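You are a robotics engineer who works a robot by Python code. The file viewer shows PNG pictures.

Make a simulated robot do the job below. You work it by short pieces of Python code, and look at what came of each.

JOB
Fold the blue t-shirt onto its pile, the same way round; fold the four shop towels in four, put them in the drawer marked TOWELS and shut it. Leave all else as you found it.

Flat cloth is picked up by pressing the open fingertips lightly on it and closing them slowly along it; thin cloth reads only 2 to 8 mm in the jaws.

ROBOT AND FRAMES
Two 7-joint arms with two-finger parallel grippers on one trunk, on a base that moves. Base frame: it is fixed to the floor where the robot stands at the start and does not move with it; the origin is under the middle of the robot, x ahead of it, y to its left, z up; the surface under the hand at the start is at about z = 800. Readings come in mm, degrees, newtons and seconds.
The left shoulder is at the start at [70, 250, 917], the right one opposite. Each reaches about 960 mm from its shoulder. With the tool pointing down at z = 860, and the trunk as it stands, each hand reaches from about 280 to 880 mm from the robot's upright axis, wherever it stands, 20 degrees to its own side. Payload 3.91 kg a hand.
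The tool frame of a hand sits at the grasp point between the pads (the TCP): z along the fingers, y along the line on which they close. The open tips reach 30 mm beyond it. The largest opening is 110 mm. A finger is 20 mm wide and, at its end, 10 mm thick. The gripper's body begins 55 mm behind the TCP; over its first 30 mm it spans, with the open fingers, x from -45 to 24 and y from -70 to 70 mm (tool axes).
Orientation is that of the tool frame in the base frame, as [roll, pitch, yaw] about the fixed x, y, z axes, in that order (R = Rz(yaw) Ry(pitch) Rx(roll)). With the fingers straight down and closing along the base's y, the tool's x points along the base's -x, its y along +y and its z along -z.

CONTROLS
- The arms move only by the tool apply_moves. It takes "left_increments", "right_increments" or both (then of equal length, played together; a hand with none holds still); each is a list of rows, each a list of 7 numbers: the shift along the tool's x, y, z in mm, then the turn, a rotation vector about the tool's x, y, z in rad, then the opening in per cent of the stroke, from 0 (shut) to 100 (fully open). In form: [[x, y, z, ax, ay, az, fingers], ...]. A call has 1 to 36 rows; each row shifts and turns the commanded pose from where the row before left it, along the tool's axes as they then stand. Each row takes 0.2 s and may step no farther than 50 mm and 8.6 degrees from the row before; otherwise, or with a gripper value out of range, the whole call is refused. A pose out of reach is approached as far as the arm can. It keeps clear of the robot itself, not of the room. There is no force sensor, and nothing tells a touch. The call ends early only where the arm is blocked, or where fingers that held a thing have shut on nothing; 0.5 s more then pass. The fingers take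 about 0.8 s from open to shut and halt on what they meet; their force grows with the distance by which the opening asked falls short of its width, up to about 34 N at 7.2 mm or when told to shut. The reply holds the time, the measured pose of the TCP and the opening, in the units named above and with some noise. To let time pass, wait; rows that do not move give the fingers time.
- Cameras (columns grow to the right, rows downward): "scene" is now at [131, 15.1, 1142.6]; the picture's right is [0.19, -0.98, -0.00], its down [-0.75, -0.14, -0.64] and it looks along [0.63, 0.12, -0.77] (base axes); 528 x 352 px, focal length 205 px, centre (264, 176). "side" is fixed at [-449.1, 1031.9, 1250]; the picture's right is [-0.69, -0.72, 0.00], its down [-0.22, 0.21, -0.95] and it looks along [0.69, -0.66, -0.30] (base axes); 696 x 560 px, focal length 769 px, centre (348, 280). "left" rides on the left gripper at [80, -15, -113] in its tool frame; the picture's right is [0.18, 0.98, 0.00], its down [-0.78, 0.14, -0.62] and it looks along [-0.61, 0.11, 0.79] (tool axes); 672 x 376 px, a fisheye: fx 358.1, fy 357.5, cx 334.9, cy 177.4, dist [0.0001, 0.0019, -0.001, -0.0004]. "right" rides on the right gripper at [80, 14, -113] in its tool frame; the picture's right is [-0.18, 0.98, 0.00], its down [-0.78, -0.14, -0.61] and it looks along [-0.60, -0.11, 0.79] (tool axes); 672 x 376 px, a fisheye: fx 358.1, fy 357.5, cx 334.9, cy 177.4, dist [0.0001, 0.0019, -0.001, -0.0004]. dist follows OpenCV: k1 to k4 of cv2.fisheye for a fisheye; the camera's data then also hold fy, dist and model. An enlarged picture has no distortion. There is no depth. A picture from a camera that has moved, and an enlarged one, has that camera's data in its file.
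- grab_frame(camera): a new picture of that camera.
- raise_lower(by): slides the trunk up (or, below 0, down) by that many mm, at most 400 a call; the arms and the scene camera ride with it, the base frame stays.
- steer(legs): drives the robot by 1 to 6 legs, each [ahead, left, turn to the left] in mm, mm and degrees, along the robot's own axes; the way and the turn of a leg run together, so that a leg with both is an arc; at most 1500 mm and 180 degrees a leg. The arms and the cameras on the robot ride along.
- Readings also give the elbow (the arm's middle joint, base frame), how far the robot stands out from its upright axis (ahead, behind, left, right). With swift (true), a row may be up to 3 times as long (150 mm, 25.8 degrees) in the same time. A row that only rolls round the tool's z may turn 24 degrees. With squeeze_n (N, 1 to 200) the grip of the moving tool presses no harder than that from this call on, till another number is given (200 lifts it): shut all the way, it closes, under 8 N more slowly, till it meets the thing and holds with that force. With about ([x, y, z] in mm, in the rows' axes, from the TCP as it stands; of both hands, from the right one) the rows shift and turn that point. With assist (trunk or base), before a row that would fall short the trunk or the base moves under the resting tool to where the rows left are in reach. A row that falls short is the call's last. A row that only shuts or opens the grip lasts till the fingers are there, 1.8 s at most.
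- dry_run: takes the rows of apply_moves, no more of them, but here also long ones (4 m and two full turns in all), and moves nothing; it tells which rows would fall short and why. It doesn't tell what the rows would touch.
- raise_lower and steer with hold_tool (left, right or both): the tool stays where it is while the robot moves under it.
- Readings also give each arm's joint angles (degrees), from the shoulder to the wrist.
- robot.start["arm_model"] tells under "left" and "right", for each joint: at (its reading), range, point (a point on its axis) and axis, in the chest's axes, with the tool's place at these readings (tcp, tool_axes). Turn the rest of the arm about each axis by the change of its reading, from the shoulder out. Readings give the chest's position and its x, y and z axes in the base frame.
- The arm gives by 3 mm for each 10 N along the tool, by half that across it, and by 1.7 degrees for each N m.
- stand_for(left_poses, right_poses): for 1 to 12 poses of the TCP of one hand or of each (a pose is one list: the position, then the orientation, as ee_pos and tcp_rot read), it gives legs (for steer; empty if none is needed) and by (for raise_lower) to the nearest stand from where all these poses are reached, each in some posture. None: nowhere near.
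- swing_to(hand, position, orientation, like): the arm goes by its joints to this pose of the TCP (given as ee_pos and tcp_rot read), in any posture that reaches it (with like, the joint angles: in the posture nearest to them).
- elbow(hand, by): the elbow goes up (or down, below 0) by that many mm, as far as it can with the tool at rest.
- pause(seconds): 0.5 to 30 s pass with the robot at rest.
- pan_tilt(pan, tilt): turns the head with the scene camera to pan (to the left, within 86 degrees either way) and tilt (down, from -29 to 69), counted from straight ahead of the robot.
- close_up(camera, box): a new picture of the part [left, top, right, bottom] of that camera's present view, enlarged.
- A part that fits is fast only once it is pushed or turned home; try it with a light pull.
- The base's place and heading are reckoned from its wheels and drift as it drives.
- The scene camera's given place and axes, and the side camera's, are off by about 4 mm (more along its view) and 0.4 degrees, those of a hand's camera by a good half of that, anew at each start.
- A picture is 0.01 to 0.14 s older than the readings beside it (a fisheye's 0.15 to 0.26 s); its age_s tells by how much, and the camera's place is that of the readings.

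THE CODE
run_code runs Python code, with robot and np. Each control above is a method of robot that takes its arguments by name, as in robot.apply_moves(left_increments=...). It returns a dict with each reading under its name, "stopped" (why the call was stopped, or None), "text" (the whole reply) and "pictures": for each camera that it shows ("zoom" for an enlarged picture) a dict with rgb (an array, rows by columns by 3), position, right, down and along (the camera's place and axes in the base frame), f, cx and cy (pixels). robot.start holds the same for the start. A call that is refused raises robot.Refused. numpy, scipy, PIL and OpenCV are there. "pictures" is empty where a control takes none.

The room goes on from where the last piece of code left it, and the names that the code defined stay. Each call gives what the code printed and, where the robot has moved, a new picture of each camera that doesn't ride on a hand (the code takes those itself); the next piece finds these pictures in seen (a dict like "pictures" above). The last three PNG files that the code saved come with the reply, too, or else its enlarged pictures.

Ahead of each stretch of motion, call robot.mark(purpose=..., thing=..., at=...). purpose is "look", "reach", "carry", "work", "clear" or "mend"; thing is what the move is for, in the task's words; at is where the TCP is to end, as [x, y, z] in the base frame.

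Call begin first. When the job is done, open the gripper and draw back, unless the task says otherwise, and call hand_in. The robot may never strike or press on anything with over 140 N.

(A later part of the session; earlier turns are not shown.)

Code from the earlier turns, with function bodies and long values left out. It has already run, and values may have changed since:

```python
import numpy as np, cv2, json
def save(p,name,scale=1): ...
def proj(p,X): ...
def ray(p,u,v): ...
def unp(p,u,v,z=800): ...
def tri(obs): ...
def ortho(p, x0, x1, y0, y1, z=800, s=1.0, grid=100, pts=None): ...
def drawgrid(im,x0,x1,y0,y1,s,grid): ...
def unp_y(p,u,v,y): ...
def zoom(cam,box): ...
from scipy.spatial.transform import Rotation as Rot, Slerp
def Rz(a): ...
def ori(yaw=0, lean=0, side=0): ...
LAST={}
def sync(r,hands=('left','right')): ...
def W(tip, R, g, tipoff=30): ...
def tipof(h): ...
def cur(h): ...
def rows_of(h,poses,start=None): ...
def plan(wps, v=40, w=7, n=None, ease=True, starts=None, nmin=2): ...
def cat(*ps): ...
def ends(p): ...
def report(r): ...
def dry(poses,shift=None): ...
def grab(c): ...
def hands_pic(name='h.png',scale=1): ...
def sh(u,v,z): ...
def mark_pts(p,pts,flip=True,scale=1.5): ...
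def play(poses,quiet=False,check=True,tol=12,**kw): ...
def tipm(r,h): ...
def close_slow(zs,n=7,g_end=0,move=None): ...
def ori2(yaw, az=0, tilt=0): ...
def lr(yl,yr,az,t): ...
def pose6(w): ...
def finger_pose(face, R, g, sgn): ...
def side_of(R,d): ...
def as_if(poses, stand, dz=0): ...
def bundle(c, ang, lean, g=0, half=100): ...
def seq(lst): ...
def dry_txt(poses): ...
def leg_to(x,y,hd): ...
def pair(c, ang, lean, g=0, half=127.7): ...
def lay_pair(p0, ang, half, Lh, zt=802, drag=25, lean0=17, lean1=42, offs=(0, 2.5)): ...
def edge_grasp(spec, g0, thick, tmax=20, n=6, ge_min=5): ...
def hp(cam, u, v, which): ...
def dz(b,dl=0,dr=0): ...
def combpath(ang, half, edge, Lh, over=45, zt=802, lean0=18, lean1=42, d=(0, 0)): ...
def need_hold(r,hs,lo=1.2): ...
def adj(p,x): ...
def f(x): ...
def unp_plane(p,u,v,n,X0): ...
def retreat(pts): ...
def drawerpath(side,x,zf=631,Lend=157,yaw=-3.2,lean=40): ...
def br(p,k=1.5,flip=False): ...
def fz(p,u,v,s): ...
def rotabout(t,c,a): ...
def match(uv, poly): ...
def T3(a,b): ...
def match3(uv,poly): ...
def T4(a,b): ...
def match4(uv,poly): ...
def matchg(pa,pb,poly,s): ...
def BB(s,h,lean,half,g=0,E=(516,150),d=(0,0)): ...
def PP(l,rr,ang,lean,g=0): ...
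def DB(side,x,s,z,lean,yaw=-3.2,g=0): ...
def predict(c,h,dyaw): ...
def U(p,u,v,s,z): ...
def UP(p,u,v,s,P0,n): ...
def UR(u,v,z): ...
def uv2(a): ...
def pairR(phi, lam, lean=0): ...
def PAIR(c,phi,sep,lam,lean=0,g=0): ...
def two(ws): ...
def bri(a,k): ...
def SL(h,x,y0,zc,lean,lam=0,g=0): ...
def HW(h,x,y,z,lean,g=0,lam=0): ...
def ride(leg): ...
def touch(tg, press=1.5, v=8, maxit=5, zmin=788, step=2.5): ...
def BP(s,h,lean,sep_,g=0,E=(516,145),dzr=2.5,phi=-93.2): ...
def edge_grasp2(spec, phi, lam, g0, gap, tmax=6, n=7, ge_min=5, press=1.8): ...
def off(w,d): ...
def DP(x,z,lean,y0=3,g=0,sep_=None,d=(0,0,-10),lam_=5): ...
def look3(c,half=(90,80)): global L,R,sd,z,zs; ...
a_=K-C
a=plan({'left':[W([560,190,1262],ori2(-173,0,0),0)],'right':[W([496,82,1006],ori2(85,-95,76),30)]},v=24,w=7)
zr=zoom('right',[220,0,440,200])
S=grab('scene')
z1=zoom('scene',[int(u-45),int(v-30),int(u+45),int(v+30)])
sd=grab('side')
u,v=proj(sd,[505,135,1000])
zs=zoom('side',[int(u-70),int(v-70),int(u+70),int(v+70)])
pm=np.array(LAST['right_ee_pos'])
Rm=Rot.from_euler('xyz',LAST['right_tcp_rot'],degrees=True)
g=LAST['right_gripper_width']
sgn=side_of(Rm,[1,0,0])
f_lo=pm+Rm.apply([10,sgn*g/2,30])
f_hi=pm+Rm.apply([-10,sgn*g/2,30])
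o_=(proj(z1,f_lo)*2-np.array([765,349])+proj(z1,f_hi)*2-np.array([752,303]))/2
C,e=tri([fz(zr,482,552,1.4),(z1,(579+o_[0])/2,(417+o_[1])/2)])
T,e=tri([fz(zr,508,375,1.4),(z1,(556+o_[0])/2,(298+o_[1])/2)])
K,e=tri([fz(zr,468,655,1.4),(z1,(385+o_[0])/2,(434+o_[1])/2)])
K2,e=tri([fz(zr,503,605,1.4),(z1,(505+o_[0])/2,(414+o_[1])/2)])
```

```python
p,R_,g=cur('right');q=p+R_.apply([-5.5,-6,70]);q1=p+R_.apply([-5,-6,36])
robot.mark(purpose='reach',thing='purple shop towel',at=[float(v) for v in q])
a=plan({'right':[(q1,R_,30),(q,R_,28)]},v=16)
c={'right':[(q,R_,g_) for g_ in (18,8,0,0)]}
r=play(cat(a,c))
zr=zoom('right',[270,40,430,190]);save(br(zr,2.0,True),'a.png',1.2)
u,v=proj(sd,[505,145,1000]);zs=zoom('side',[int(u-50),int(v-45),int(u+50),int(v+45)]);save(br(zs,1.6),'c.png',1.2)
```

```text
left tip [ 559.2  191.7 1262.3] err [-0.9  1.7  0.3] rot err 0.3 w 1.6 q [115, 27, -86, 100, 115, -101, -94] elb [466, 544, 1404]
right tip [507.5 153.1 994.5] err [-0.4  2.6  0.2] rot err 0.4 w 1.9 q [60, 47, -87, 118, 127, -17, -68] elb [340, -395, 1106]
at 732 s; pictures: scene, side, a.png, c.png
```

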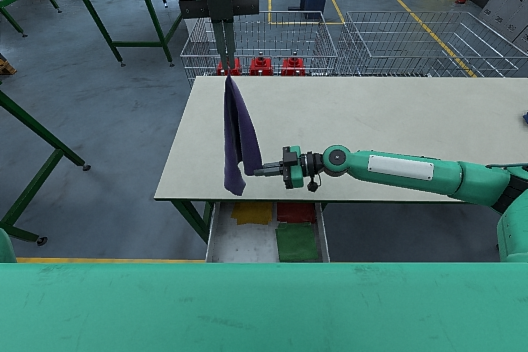

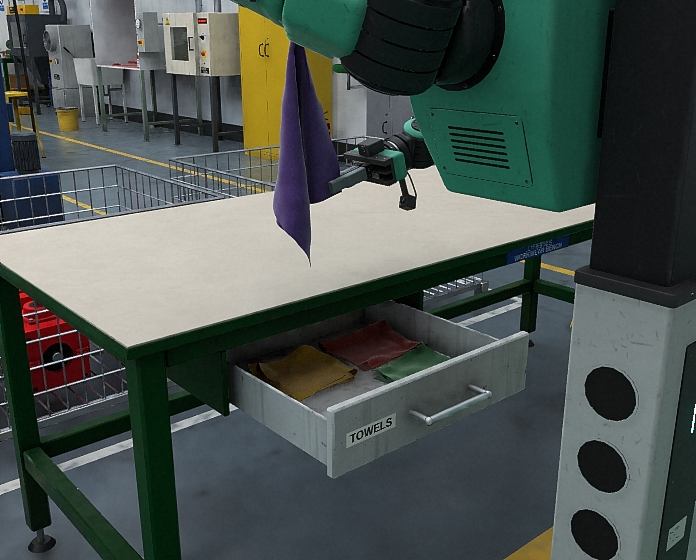

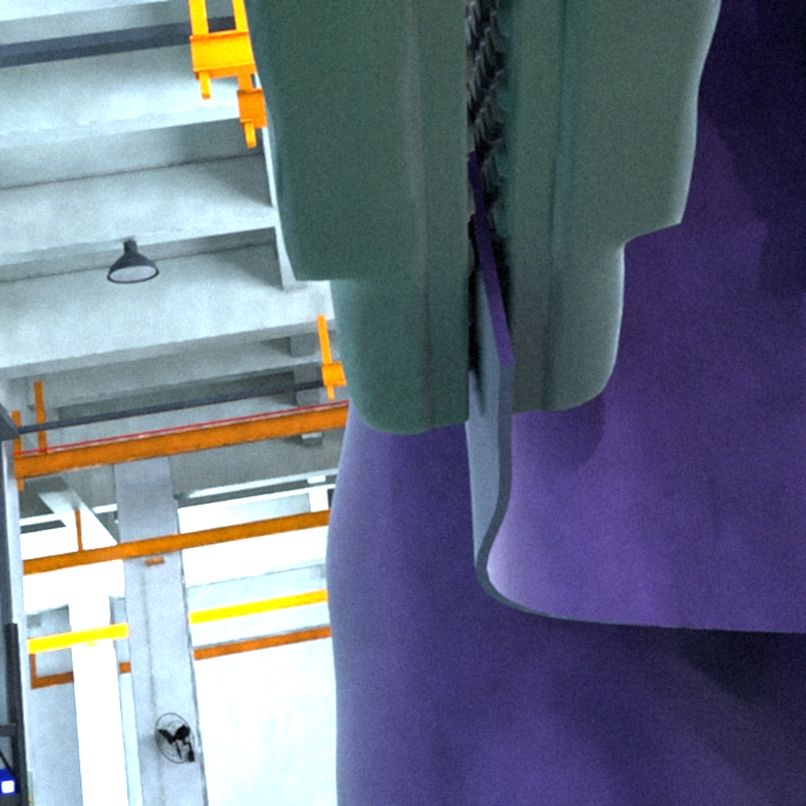

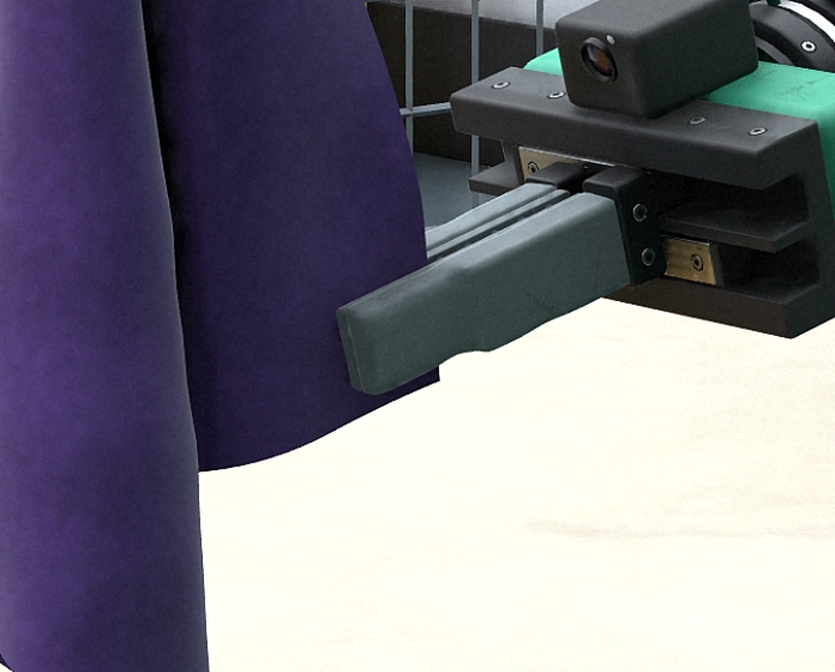

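```python
def LW(tip,yaw,out,lean,g=0):
    T=Rot.from_rotvec(uv2(86.8)*np.radians(lean));return W(tip,T*ori2(yaw,86.8,out),g)
def BQ(s,h,lean,sep_,yaw,out,g=0,E=(516,150),ll=None):
    l,r=BP(s,h,lean,sep_,g,E=E);tip=l[0]+l[1].apply([0,0,30])
    return LW(tip,yaw,out,lean if ll is None else ll,g),r
for yaw,out in ((-200,20),(-215,25),(-230,30),(-245,35)):
    ws=[(LW([530,235,1215],(-173+yaw)/2,out/2,0),W([495,80,1050],ori2(86,-94,42),0)),BQ(-40,325,0,256,yaw,out)]
    a=plan(two(ws),v=60,w=8)
    b=plan(two([BQ(-58,228,3,256,yaw,out),BQ(30,183,10,256,yaw,out),BQ(212,138,9,256,yaw,out),BQ(256,86,-10,256,yaw,out),BQ(170,62,-34,256,yaw,out,ll=-28),BQ(88,17,-54,256,yaw,out,ll=-40)]),v=60,w=8,starts=ends(a))
    P=cat(a,b);P={h:P[h][::-1][::2][::-1] for h in P}
    print(yaw,out,len(P['left']),dry_txt(P))
```

```text
-200 20 18 every row is in reach
-215 25 18 left hand would fall short: row 12, 13, 14, 15 (row 12: joint 7 at its end (1 is at the shoulder); short by 27.0 mm and 2.0 degrees; another posture of the arm reaches the last pose; with assist the robot looks for a place from which the rows are in reach)
-230 30 18 left hand would fall short: row 10, 11, 12, 13, 14, 15, 16, 17, 18 (row 10: joint 7 at its end (1 is at the shoulder); short by 36.0 mm and 0.0 degrees; another posture of the arm reaches the last pose; with assist the robot looks for a place from which the rows are in reach)
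-245 35 18 left hand would fall short: row 8, 9, 10, 11, 12, 13, 14, 15, 16, 17, 18 (row 8: joint 7 at its end (1 is at the shoulder); short by 56.0 mm and 2.0 degrees; another posture of the arm reaches the last pose; with assist the robot looks for a place from which the rows are in reach)
at 732 s; pictures: scene, side
```

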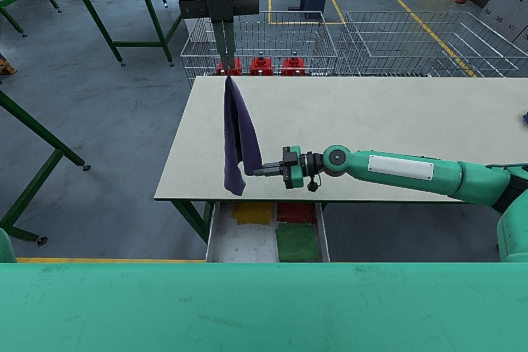

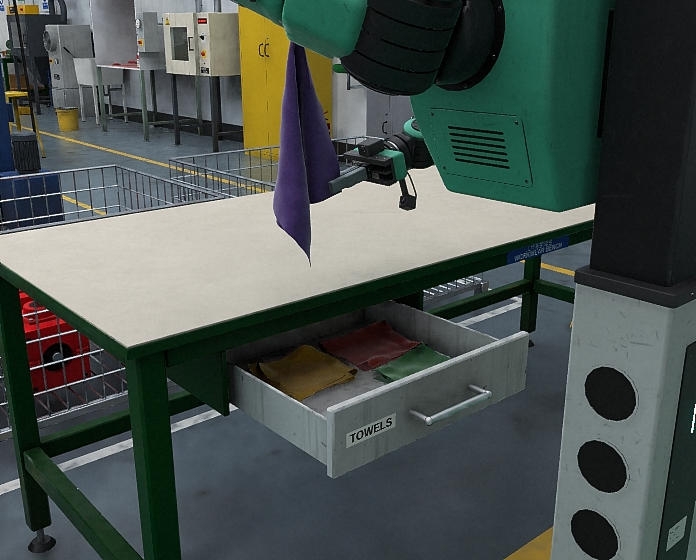

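```python
yaw,out=-200,22
ws=[(LW([535,232,1215],-186,11,0),W([495,85,1045],ori2(86,-94,44),0)),BQ(-40,325,0,254,yaw,out)]
a=plan(two(ws),v=22,w=6)
tp=lambda w:w[0]+w[1].apply([0,0,30])
print([round(float(np.linalg.norm(tp(x)-tp(y)))) for x,y in zip(a['left'],a['right'])])
robot.mark(purpose='carry',thing='purple shop towel',at=[476,152,1157])
try: r=play(a)
except RuntimeError as e: print(e)
z=zoom('scene',[150,90,380,240]);save(br(z,1.4),'a.png',1.8)
sd=grab('side');u,v=proj(sd,[476,152,990]);zs=zoom('side',[int(u-130),int(v-115),int(u+130),int(v+115)]);save(br(zs,1.5),'b.png',1.3)
zl=zoom('left',[240,0,440,180]);save(br(zl,1.6,True),'c.png',1.2)
```

```text
[270, 259, 249, 242, 235, 230, 226, 223, 223, 226, 230, 236, 243, 250, 254]
left tip [ 482.8  280.2 1126.6] err [-0.3  1.1 -0.4] rot err 0.2 w 1.6 q [95, 58, -80, 129, 108, -78, -124] elb [375, 711, 1270]
right tip [ 468.4   27.4 1129.6] err [-0.5  2.   0.1] rot err 0.4 w 1.9 q [136, 28, -123, 124, 122, -64, -13] elb [351, -292, 1501]
at 737 s; pictures: scene, side, a.png, b.png, c.png
```

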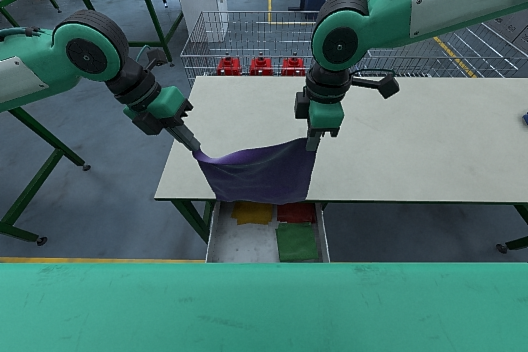

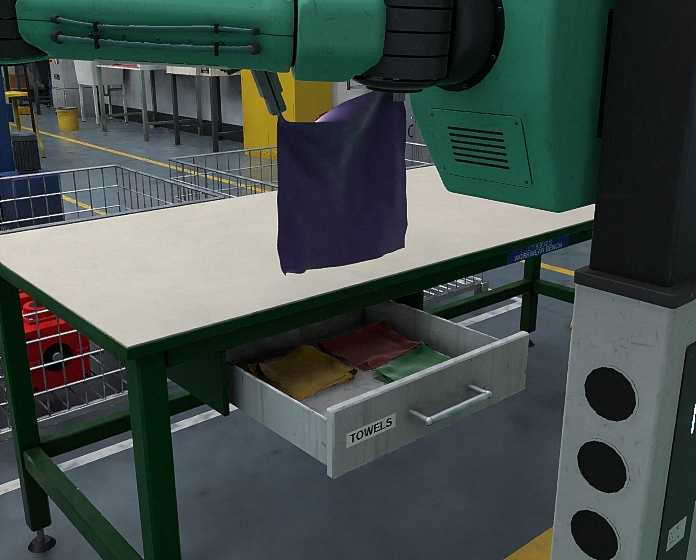

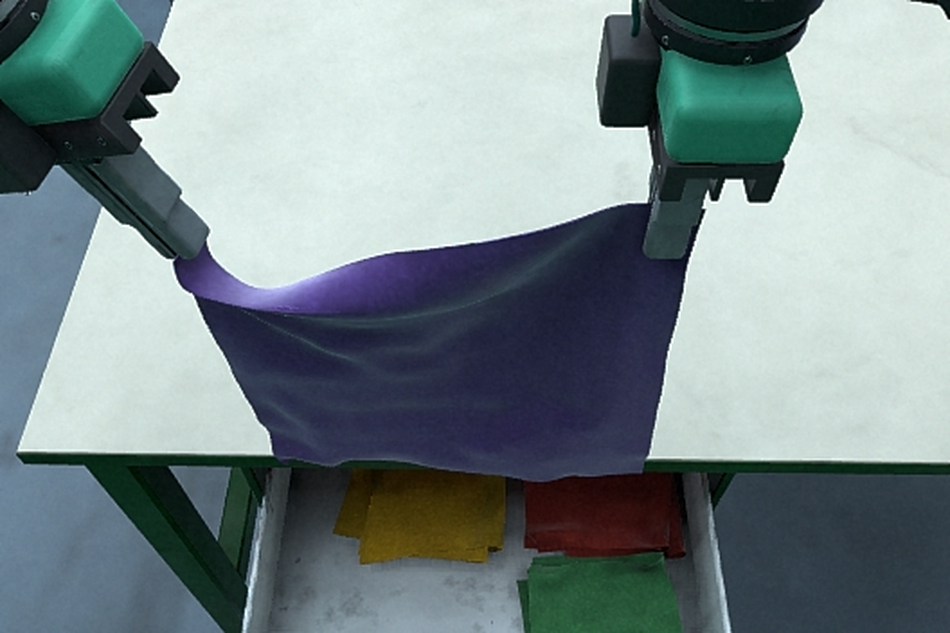

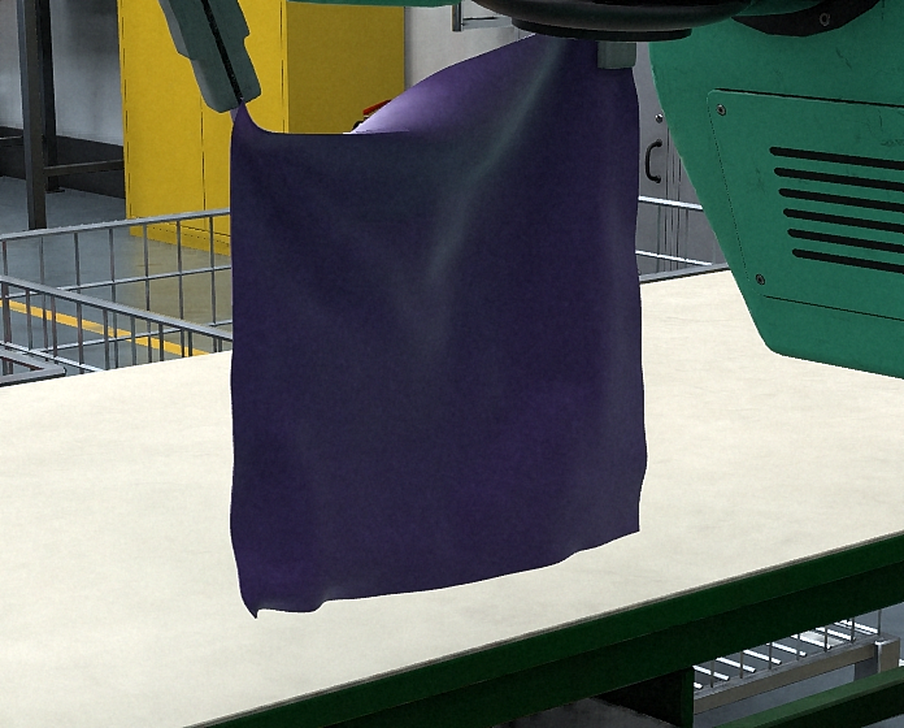

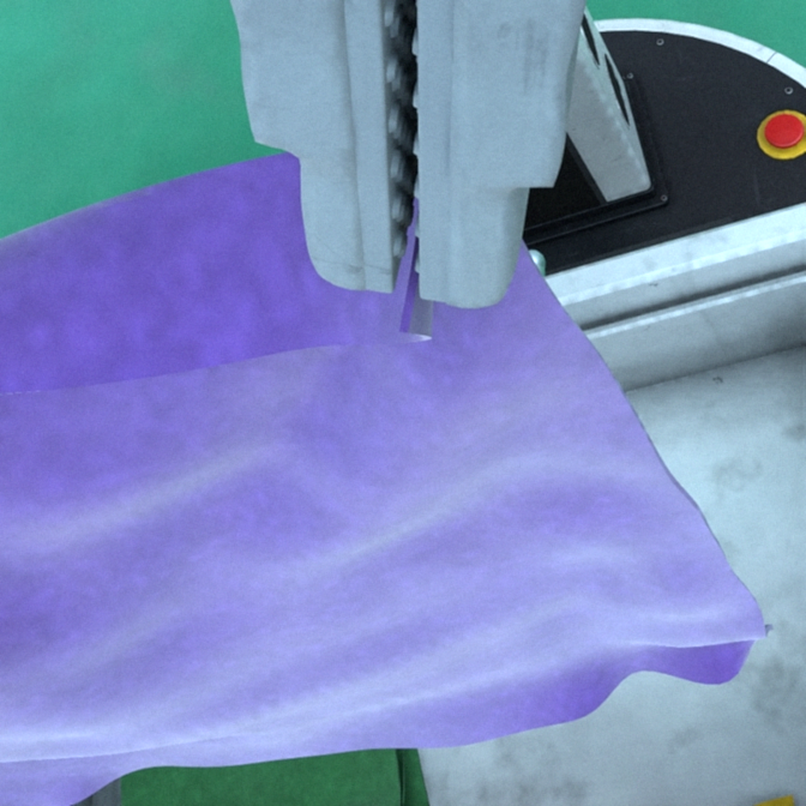

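```python
def onx(p,u,v,x): d=ray(p,u,v);return p['position']+(x-p['position'][0])/d[0]*d
for nm,(u,v,x) in dict(tl=(243,103,483),bl=(256,617,483),tr=(616,68,468),br_=(639,531,468)).items(): print(nm,onx(zs,u/1.3,v/1.3,x).round(1))
S_=262
def BQ2(s,h,lean,ll=None,g=0,dl=(0,0,0)):
    l,r=BQ(s,h,lean,S_,yaw,out,g,ll=ll);return (l[0]+np.array(dl,float),l[1],l[2]),r
robot.mark(purpose='work',thing='purple shop towel',at=[775,136,918])
b=plan(two([BQ2(-52,275,2),BQ2(-58,230,3),BQ2(-40,205,5),BQ2(30,185,10),BQ2(130,167,13),BQ2(212,140,9),BQ2(247,107,0),BQ2(258,88,-10)]),v=30,w=6)
try: r=play(b)
except RuntimeError as e: print(e)
z=zoom('scene',[200,110,330,200]);save(ortho(z,480,820,-80,360,z=803,s=2.2,grid=50),'a.png')
sd=grab('side');u,v=proj(sd,[680,144,850]);zs=zoom('side',[int(u-110),int(v-80),int(u+110),int(v+80)]);save(br(zs,1.3),'b.png',1.3)
L,R=hands_pic('c.png',1.2)
```

```text
tl [ 483.   285.6 1135.9]
bl [483.  285.9 877.7]
tr [ 468.    39.3 1139.3]
br_ [468.   11.8 874.4]
left tip [780.5 266.6 890. ] err [-0.4  0.3 -0.1] rot err 0.2 w 1.6 q [76, 35, -90, 75, 93, -58, -163] elb [470, 589, 1166]
right tip [764.9   6.9 893.3] err [-1.3  2.2  0.9] rot err 0.2 w 1.9 q [97, 16, -125, 73, 98, -55, -34] elb [486, -219, 1286]
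at 742 s; pictures: scene, side, a.png, b.png, c.png
```

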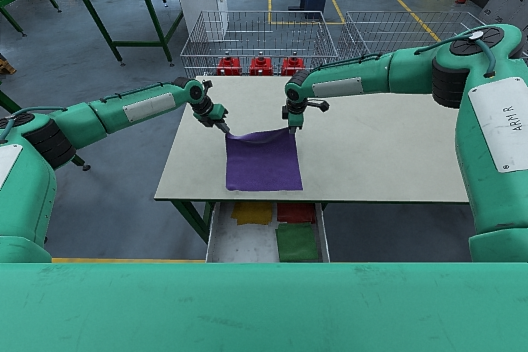

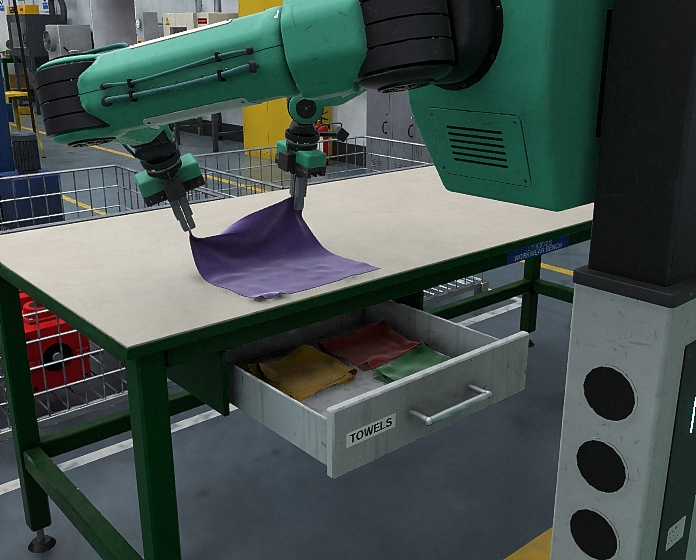

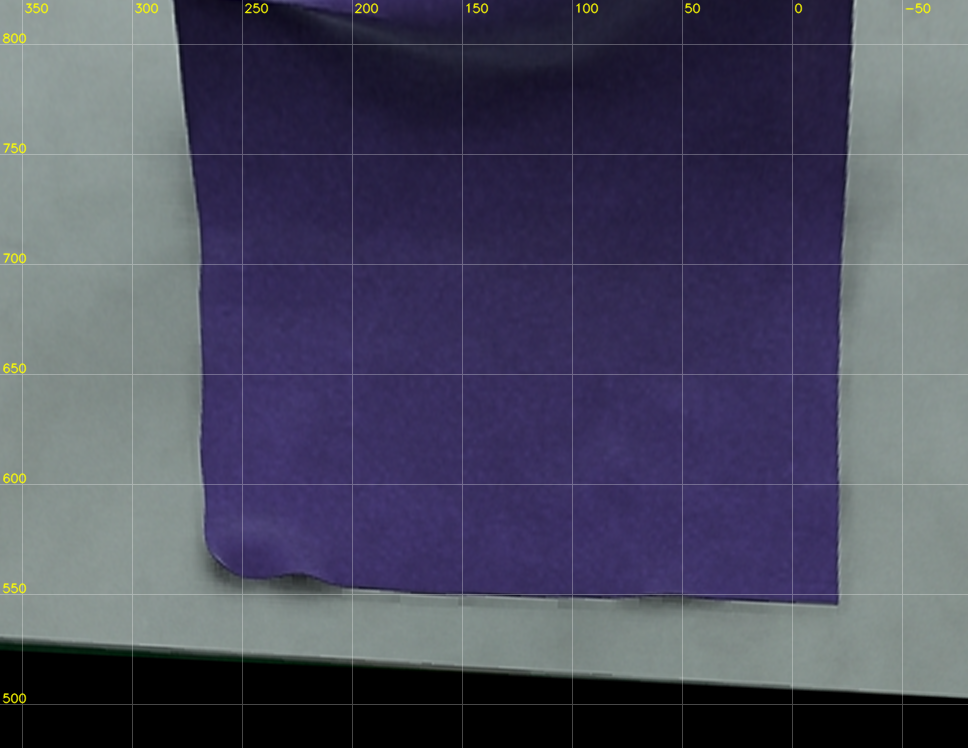

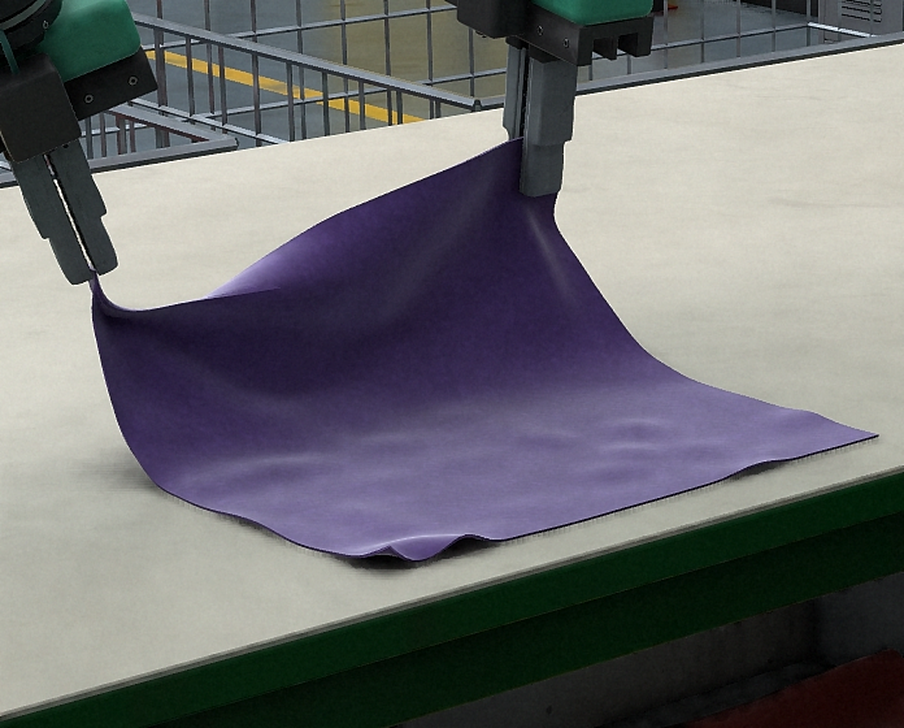

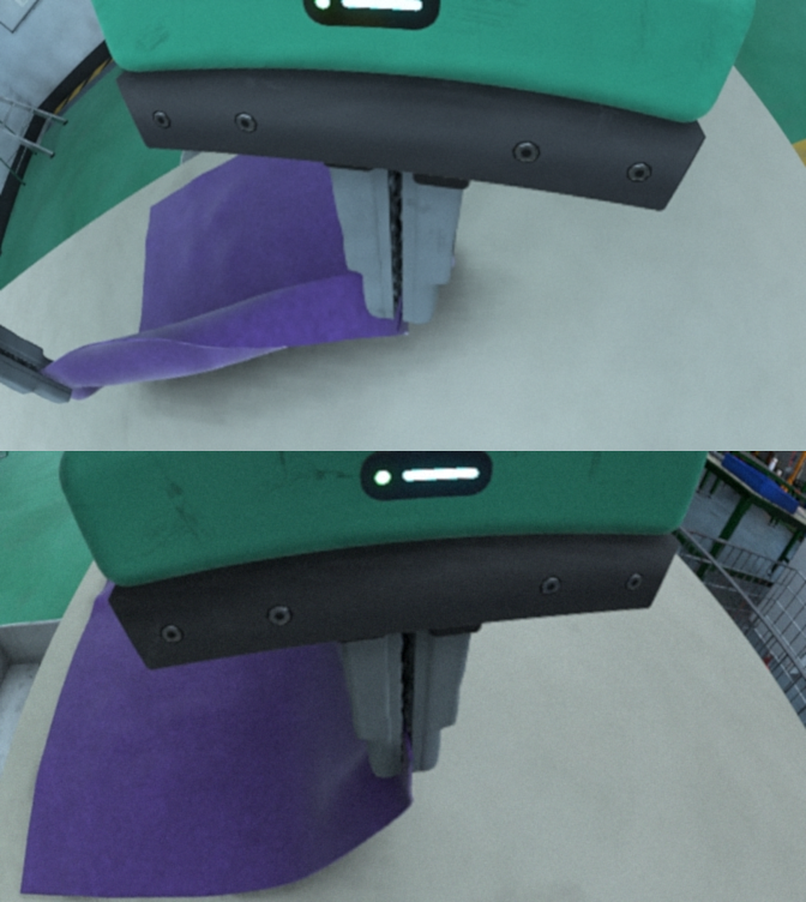

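```python
print(U(R,21,892-451.2,1.2,804),U(R,200,897-451.2,1.2,804),U(L,151,207,1.2,801))
def PQ(x,h,lean,ll,g=0,yl=272,yr=3,yw=-200,dx=9):
    return LW([x+dx/2,yl,802+h],yw,22,ll,g),W([x-dx/2,yr,805+h],pairR(-91,0,lean)[1],g)
b=plan(two([PQ(735,74,-22,-20,yl=269,yr=5,dx=13),PQ(680,60,-34,-30,yl=271,yr=4),PQ(630,42,-45,-38),PQ(592,24,-52,-42)]),v=22,w=5)
try: r=play(b)
except RuntimeError as e: print(e)
z=zoom('scene',[200,120,330,210]);save(ortho(z,480,820,-80,360,z=806,s=2.2,grid=50),'a.png')
L,R=hands_pic('c.png',1.3)
sd=grab('side');u,v=proj(sd,[640,180,830]);zs=zoom('side',[int(u-95),int(v-60),int(u+95),int(v+60)]);save(br(zs,1.3),'b.png',1.3)
```

```text
[546.7 -16.4 804. ] [664.4 -17.5 804. ] [553.7  -9.6 801. ]
left tip [596.1 272.1 826.1] err [-0.2  0.2  0.1] rot err 0.4 w 1.6 q [51, 54, -90, 118, 13, -43, -113] elb [341, 696, 1089]
right tip [586.3   5.1 829.6] err [-1.2  2.3  0.6] rot err 0.3 w 1.9 q [77, 30, -126, 118, 4, -79, 28] elb [437, -308, 1157]
at 746 s; pictures: scene, side, a.png, c.png, b.png
```

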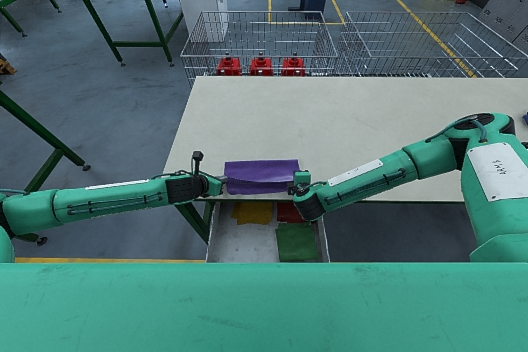

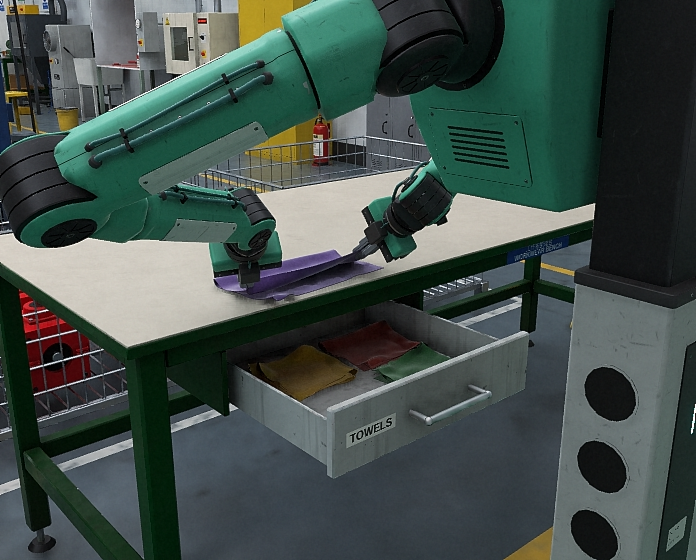

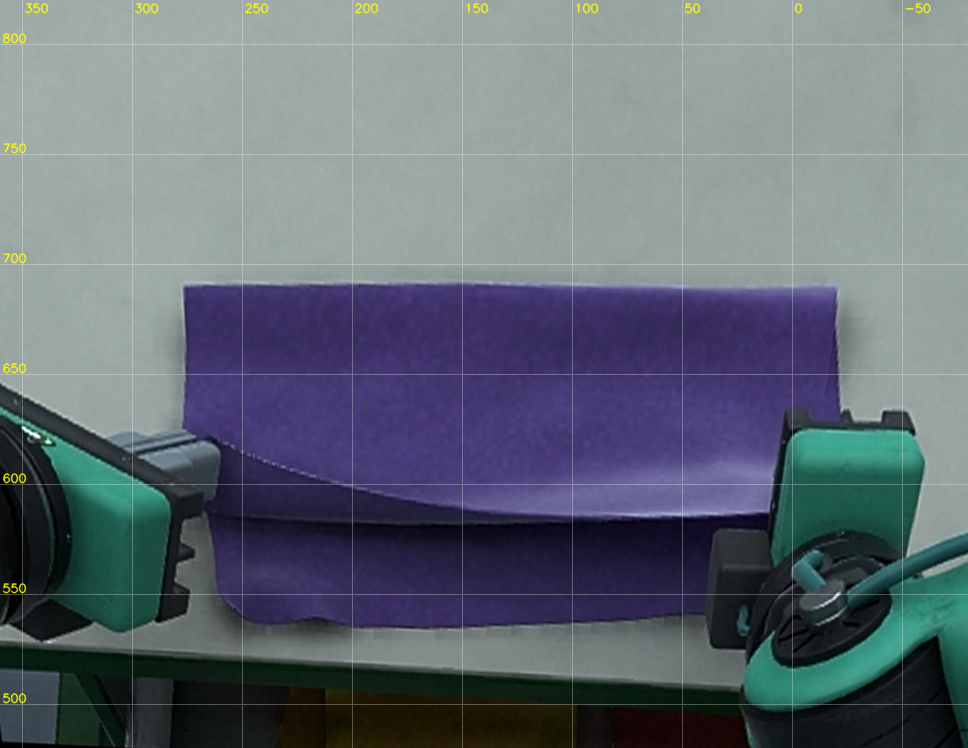

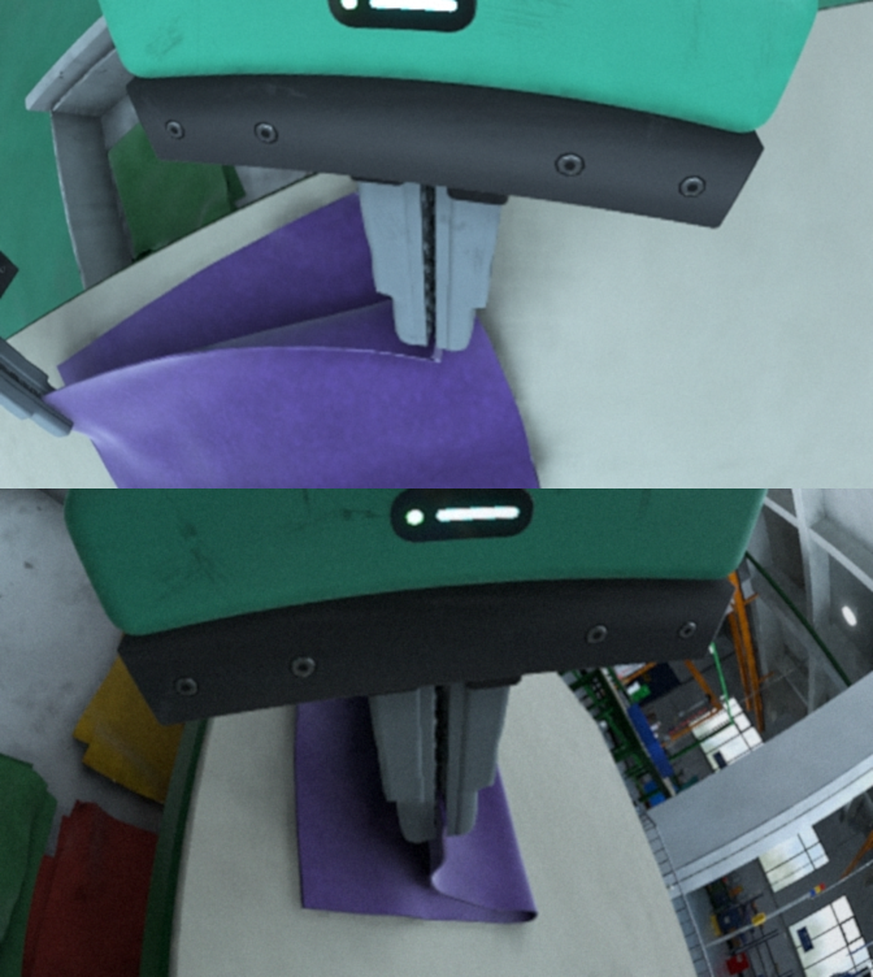

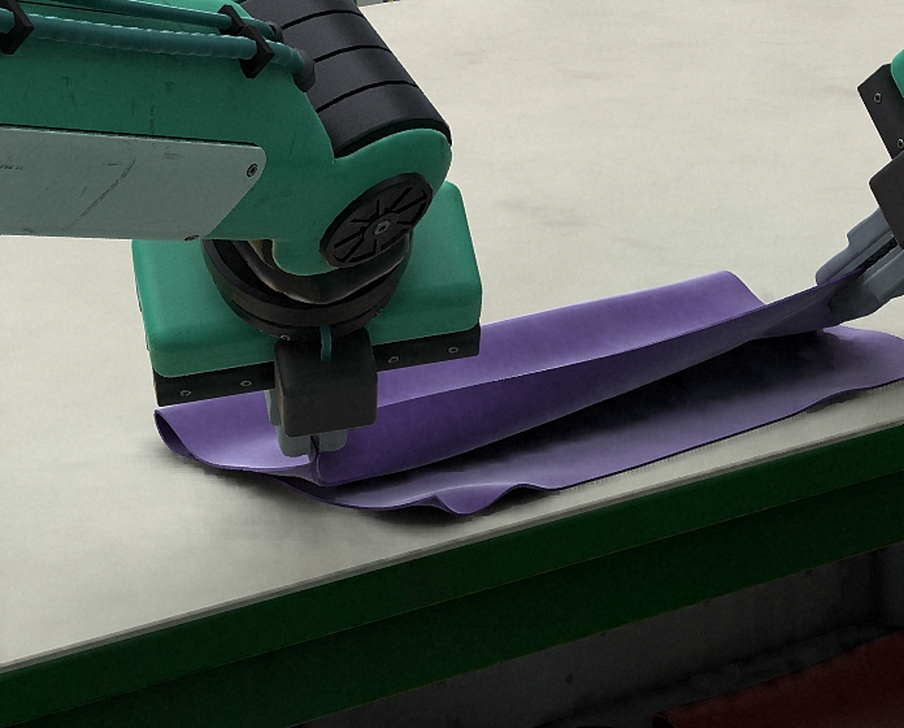

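```python
l=LW([570,273,817],-250,24,-36);r_=W([571,3,819],pairR(-91,0,-56)[1],0)
a=plan({'left':[l],'right':[r_]},v=10,w=7);print(dry_txt(a))
play(a)
z=zoom('scene',[200,120,330,210]);save(ortho(z,480,820,-80,360,z=806,s=2.2,grid=50),'a.png')
L,R=hands_pic('c.png',1.3)
sd=grab('side');u,v=proj(sd,[620,180,830]);zs=zoom('side',[int(u-95),int(v-60),int(u+95),int(v+60)]);save(br(zs,1.3),'b.png',1.3)
```

```text
every row is in reach
left tip [569.8 272.9 817.7] err [-0.2  0.   0.6] rot err 0.4 w 1.6 q [66, 54, -108, 120, 14, -39, -152] elb [372, 695, 1139]
right tip [570.5   5.2 819.3] err [-0.5  2.2  0.3] rot err 0.1 w 1.9 q [71, 31, -124, 119, -4, -83, 28] elb [423, -313, 1124]
at 748 s; pictures: scene, side, a.png, c.png, b.png
```

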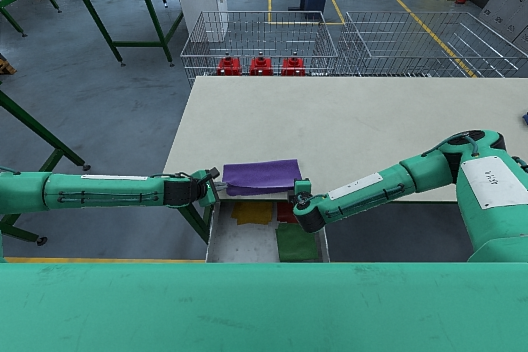

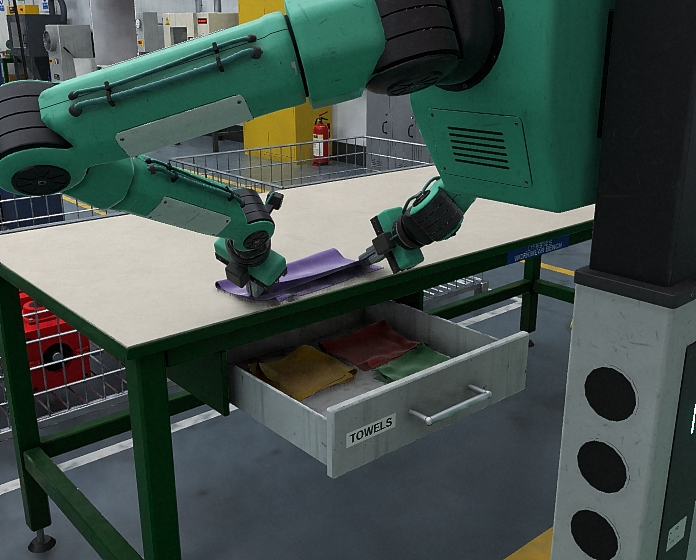

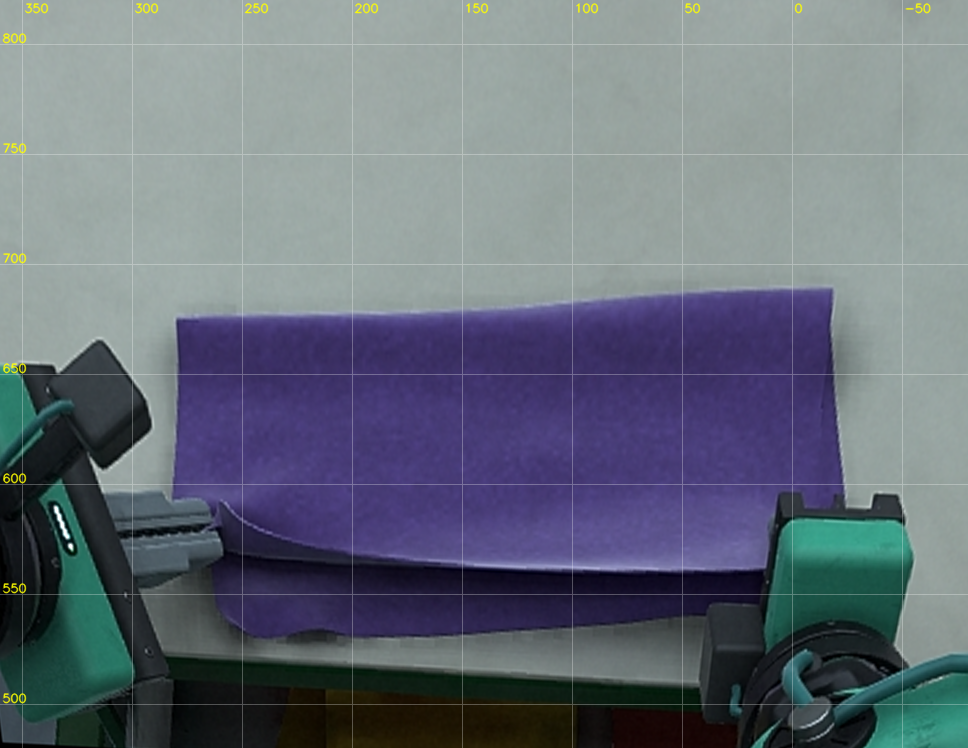

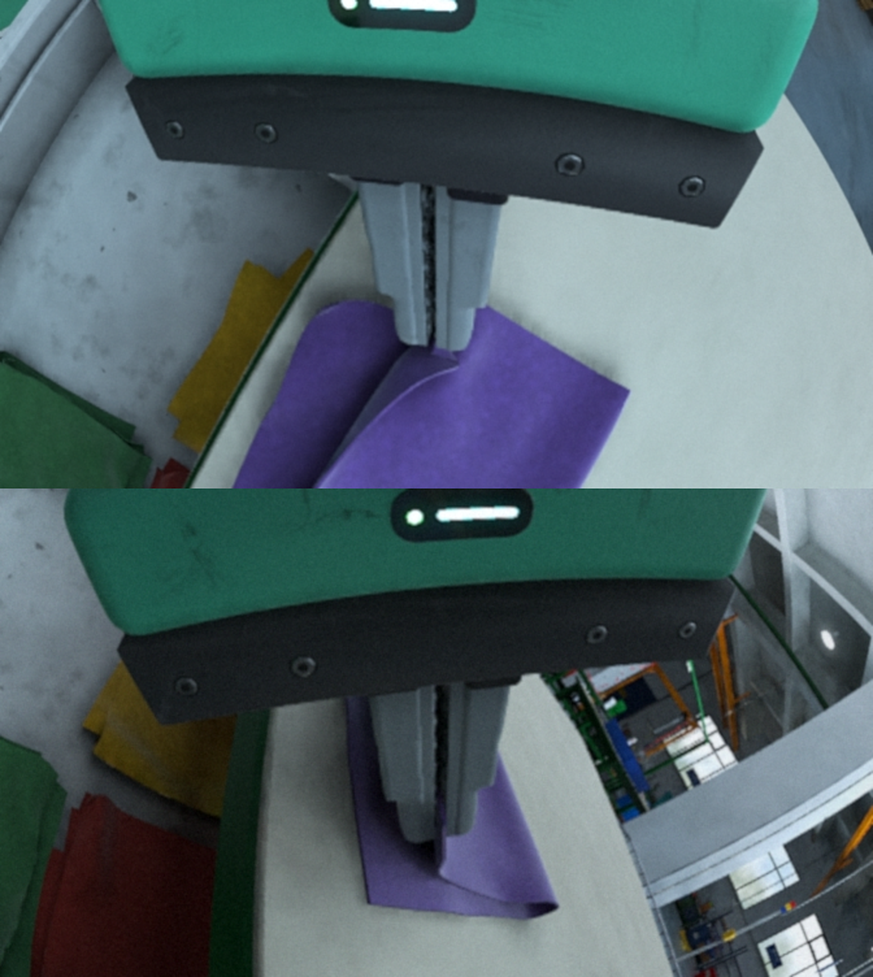

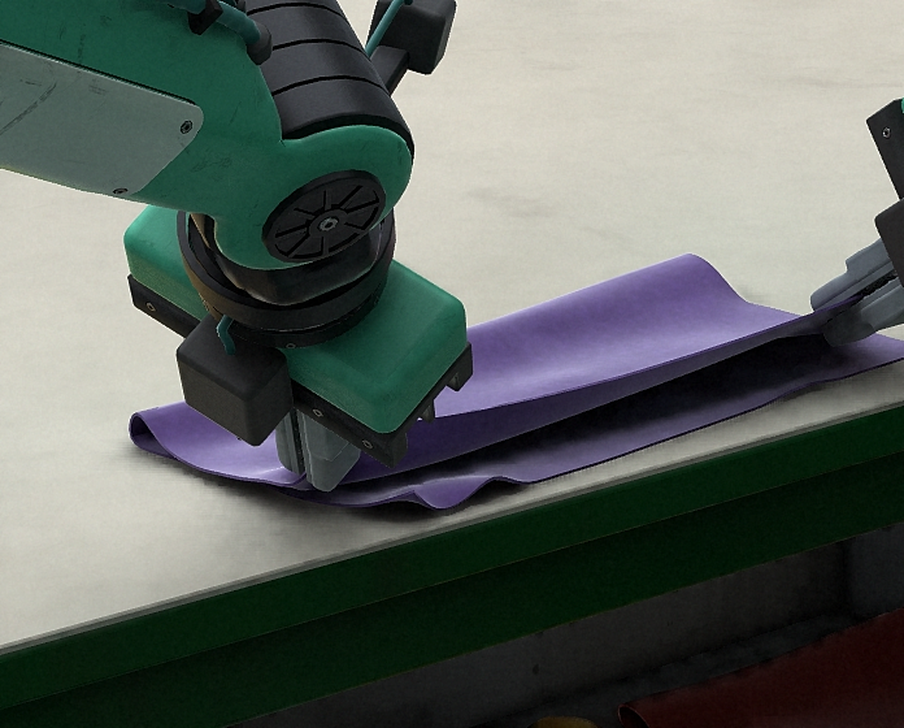

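```python
robot.mark(purpose='clear',thing='purple shop towel',at=[510,140,885])
RR_=lambda lean:pairR(-91,0,lean)[1]
o=plan({'left':[LW([571,272,820],-250,24,-36,18)],'right':[W([570,3,821],RR_(-56),14)]},n=2,ease=False)
b=plan({'left':[LW([530,264,823],-250,22,-36,20),LW([515,275,872],-225,12,-22,30)],'right':[W([536,4,827],RR_(-53),20),W([515,10,872],RR_(-32),30)]},v=16,w=7,starts=ends(o))
play(cat(o,b))
z=zoom('scene',[200,120,330,210]);save(ortho(z,480,800,-80,360,z=806,s=2.2,grid=50),'a.png')
zl=zoom('left',[150,0,520,240]);zr=zoom('right',[180,0,500,240])
save(np.hstack([br(zl,1.5,True),br(zr,1.5,True)]),'c.png',1.1)
sd=grab('side');u,v=proj(sd,[610,140,810]);zs=zoom('side',[int(u-100),int(v-60),int(u+100),int(v+60)]);save(br(zs,1.3),'b.png',1.3)
```

```text
left tip [514.  275.4 872.4] err [-1.   0.6  0.4] rot err 0.4 w 30.8 q [70, 52, -101, 131, 41, -65, -135] elb [388, 686, 1154]
right tip [513.8  12.1 872.5] err [-1.3  2.1  0.5] rot err 0.4 w 28.9 q [80, 35, -116, 130, 30, -80, 17] elb [426, -334, 1182]
at 751 s; pictures: scene, side, a.png, c.png, b.png
```

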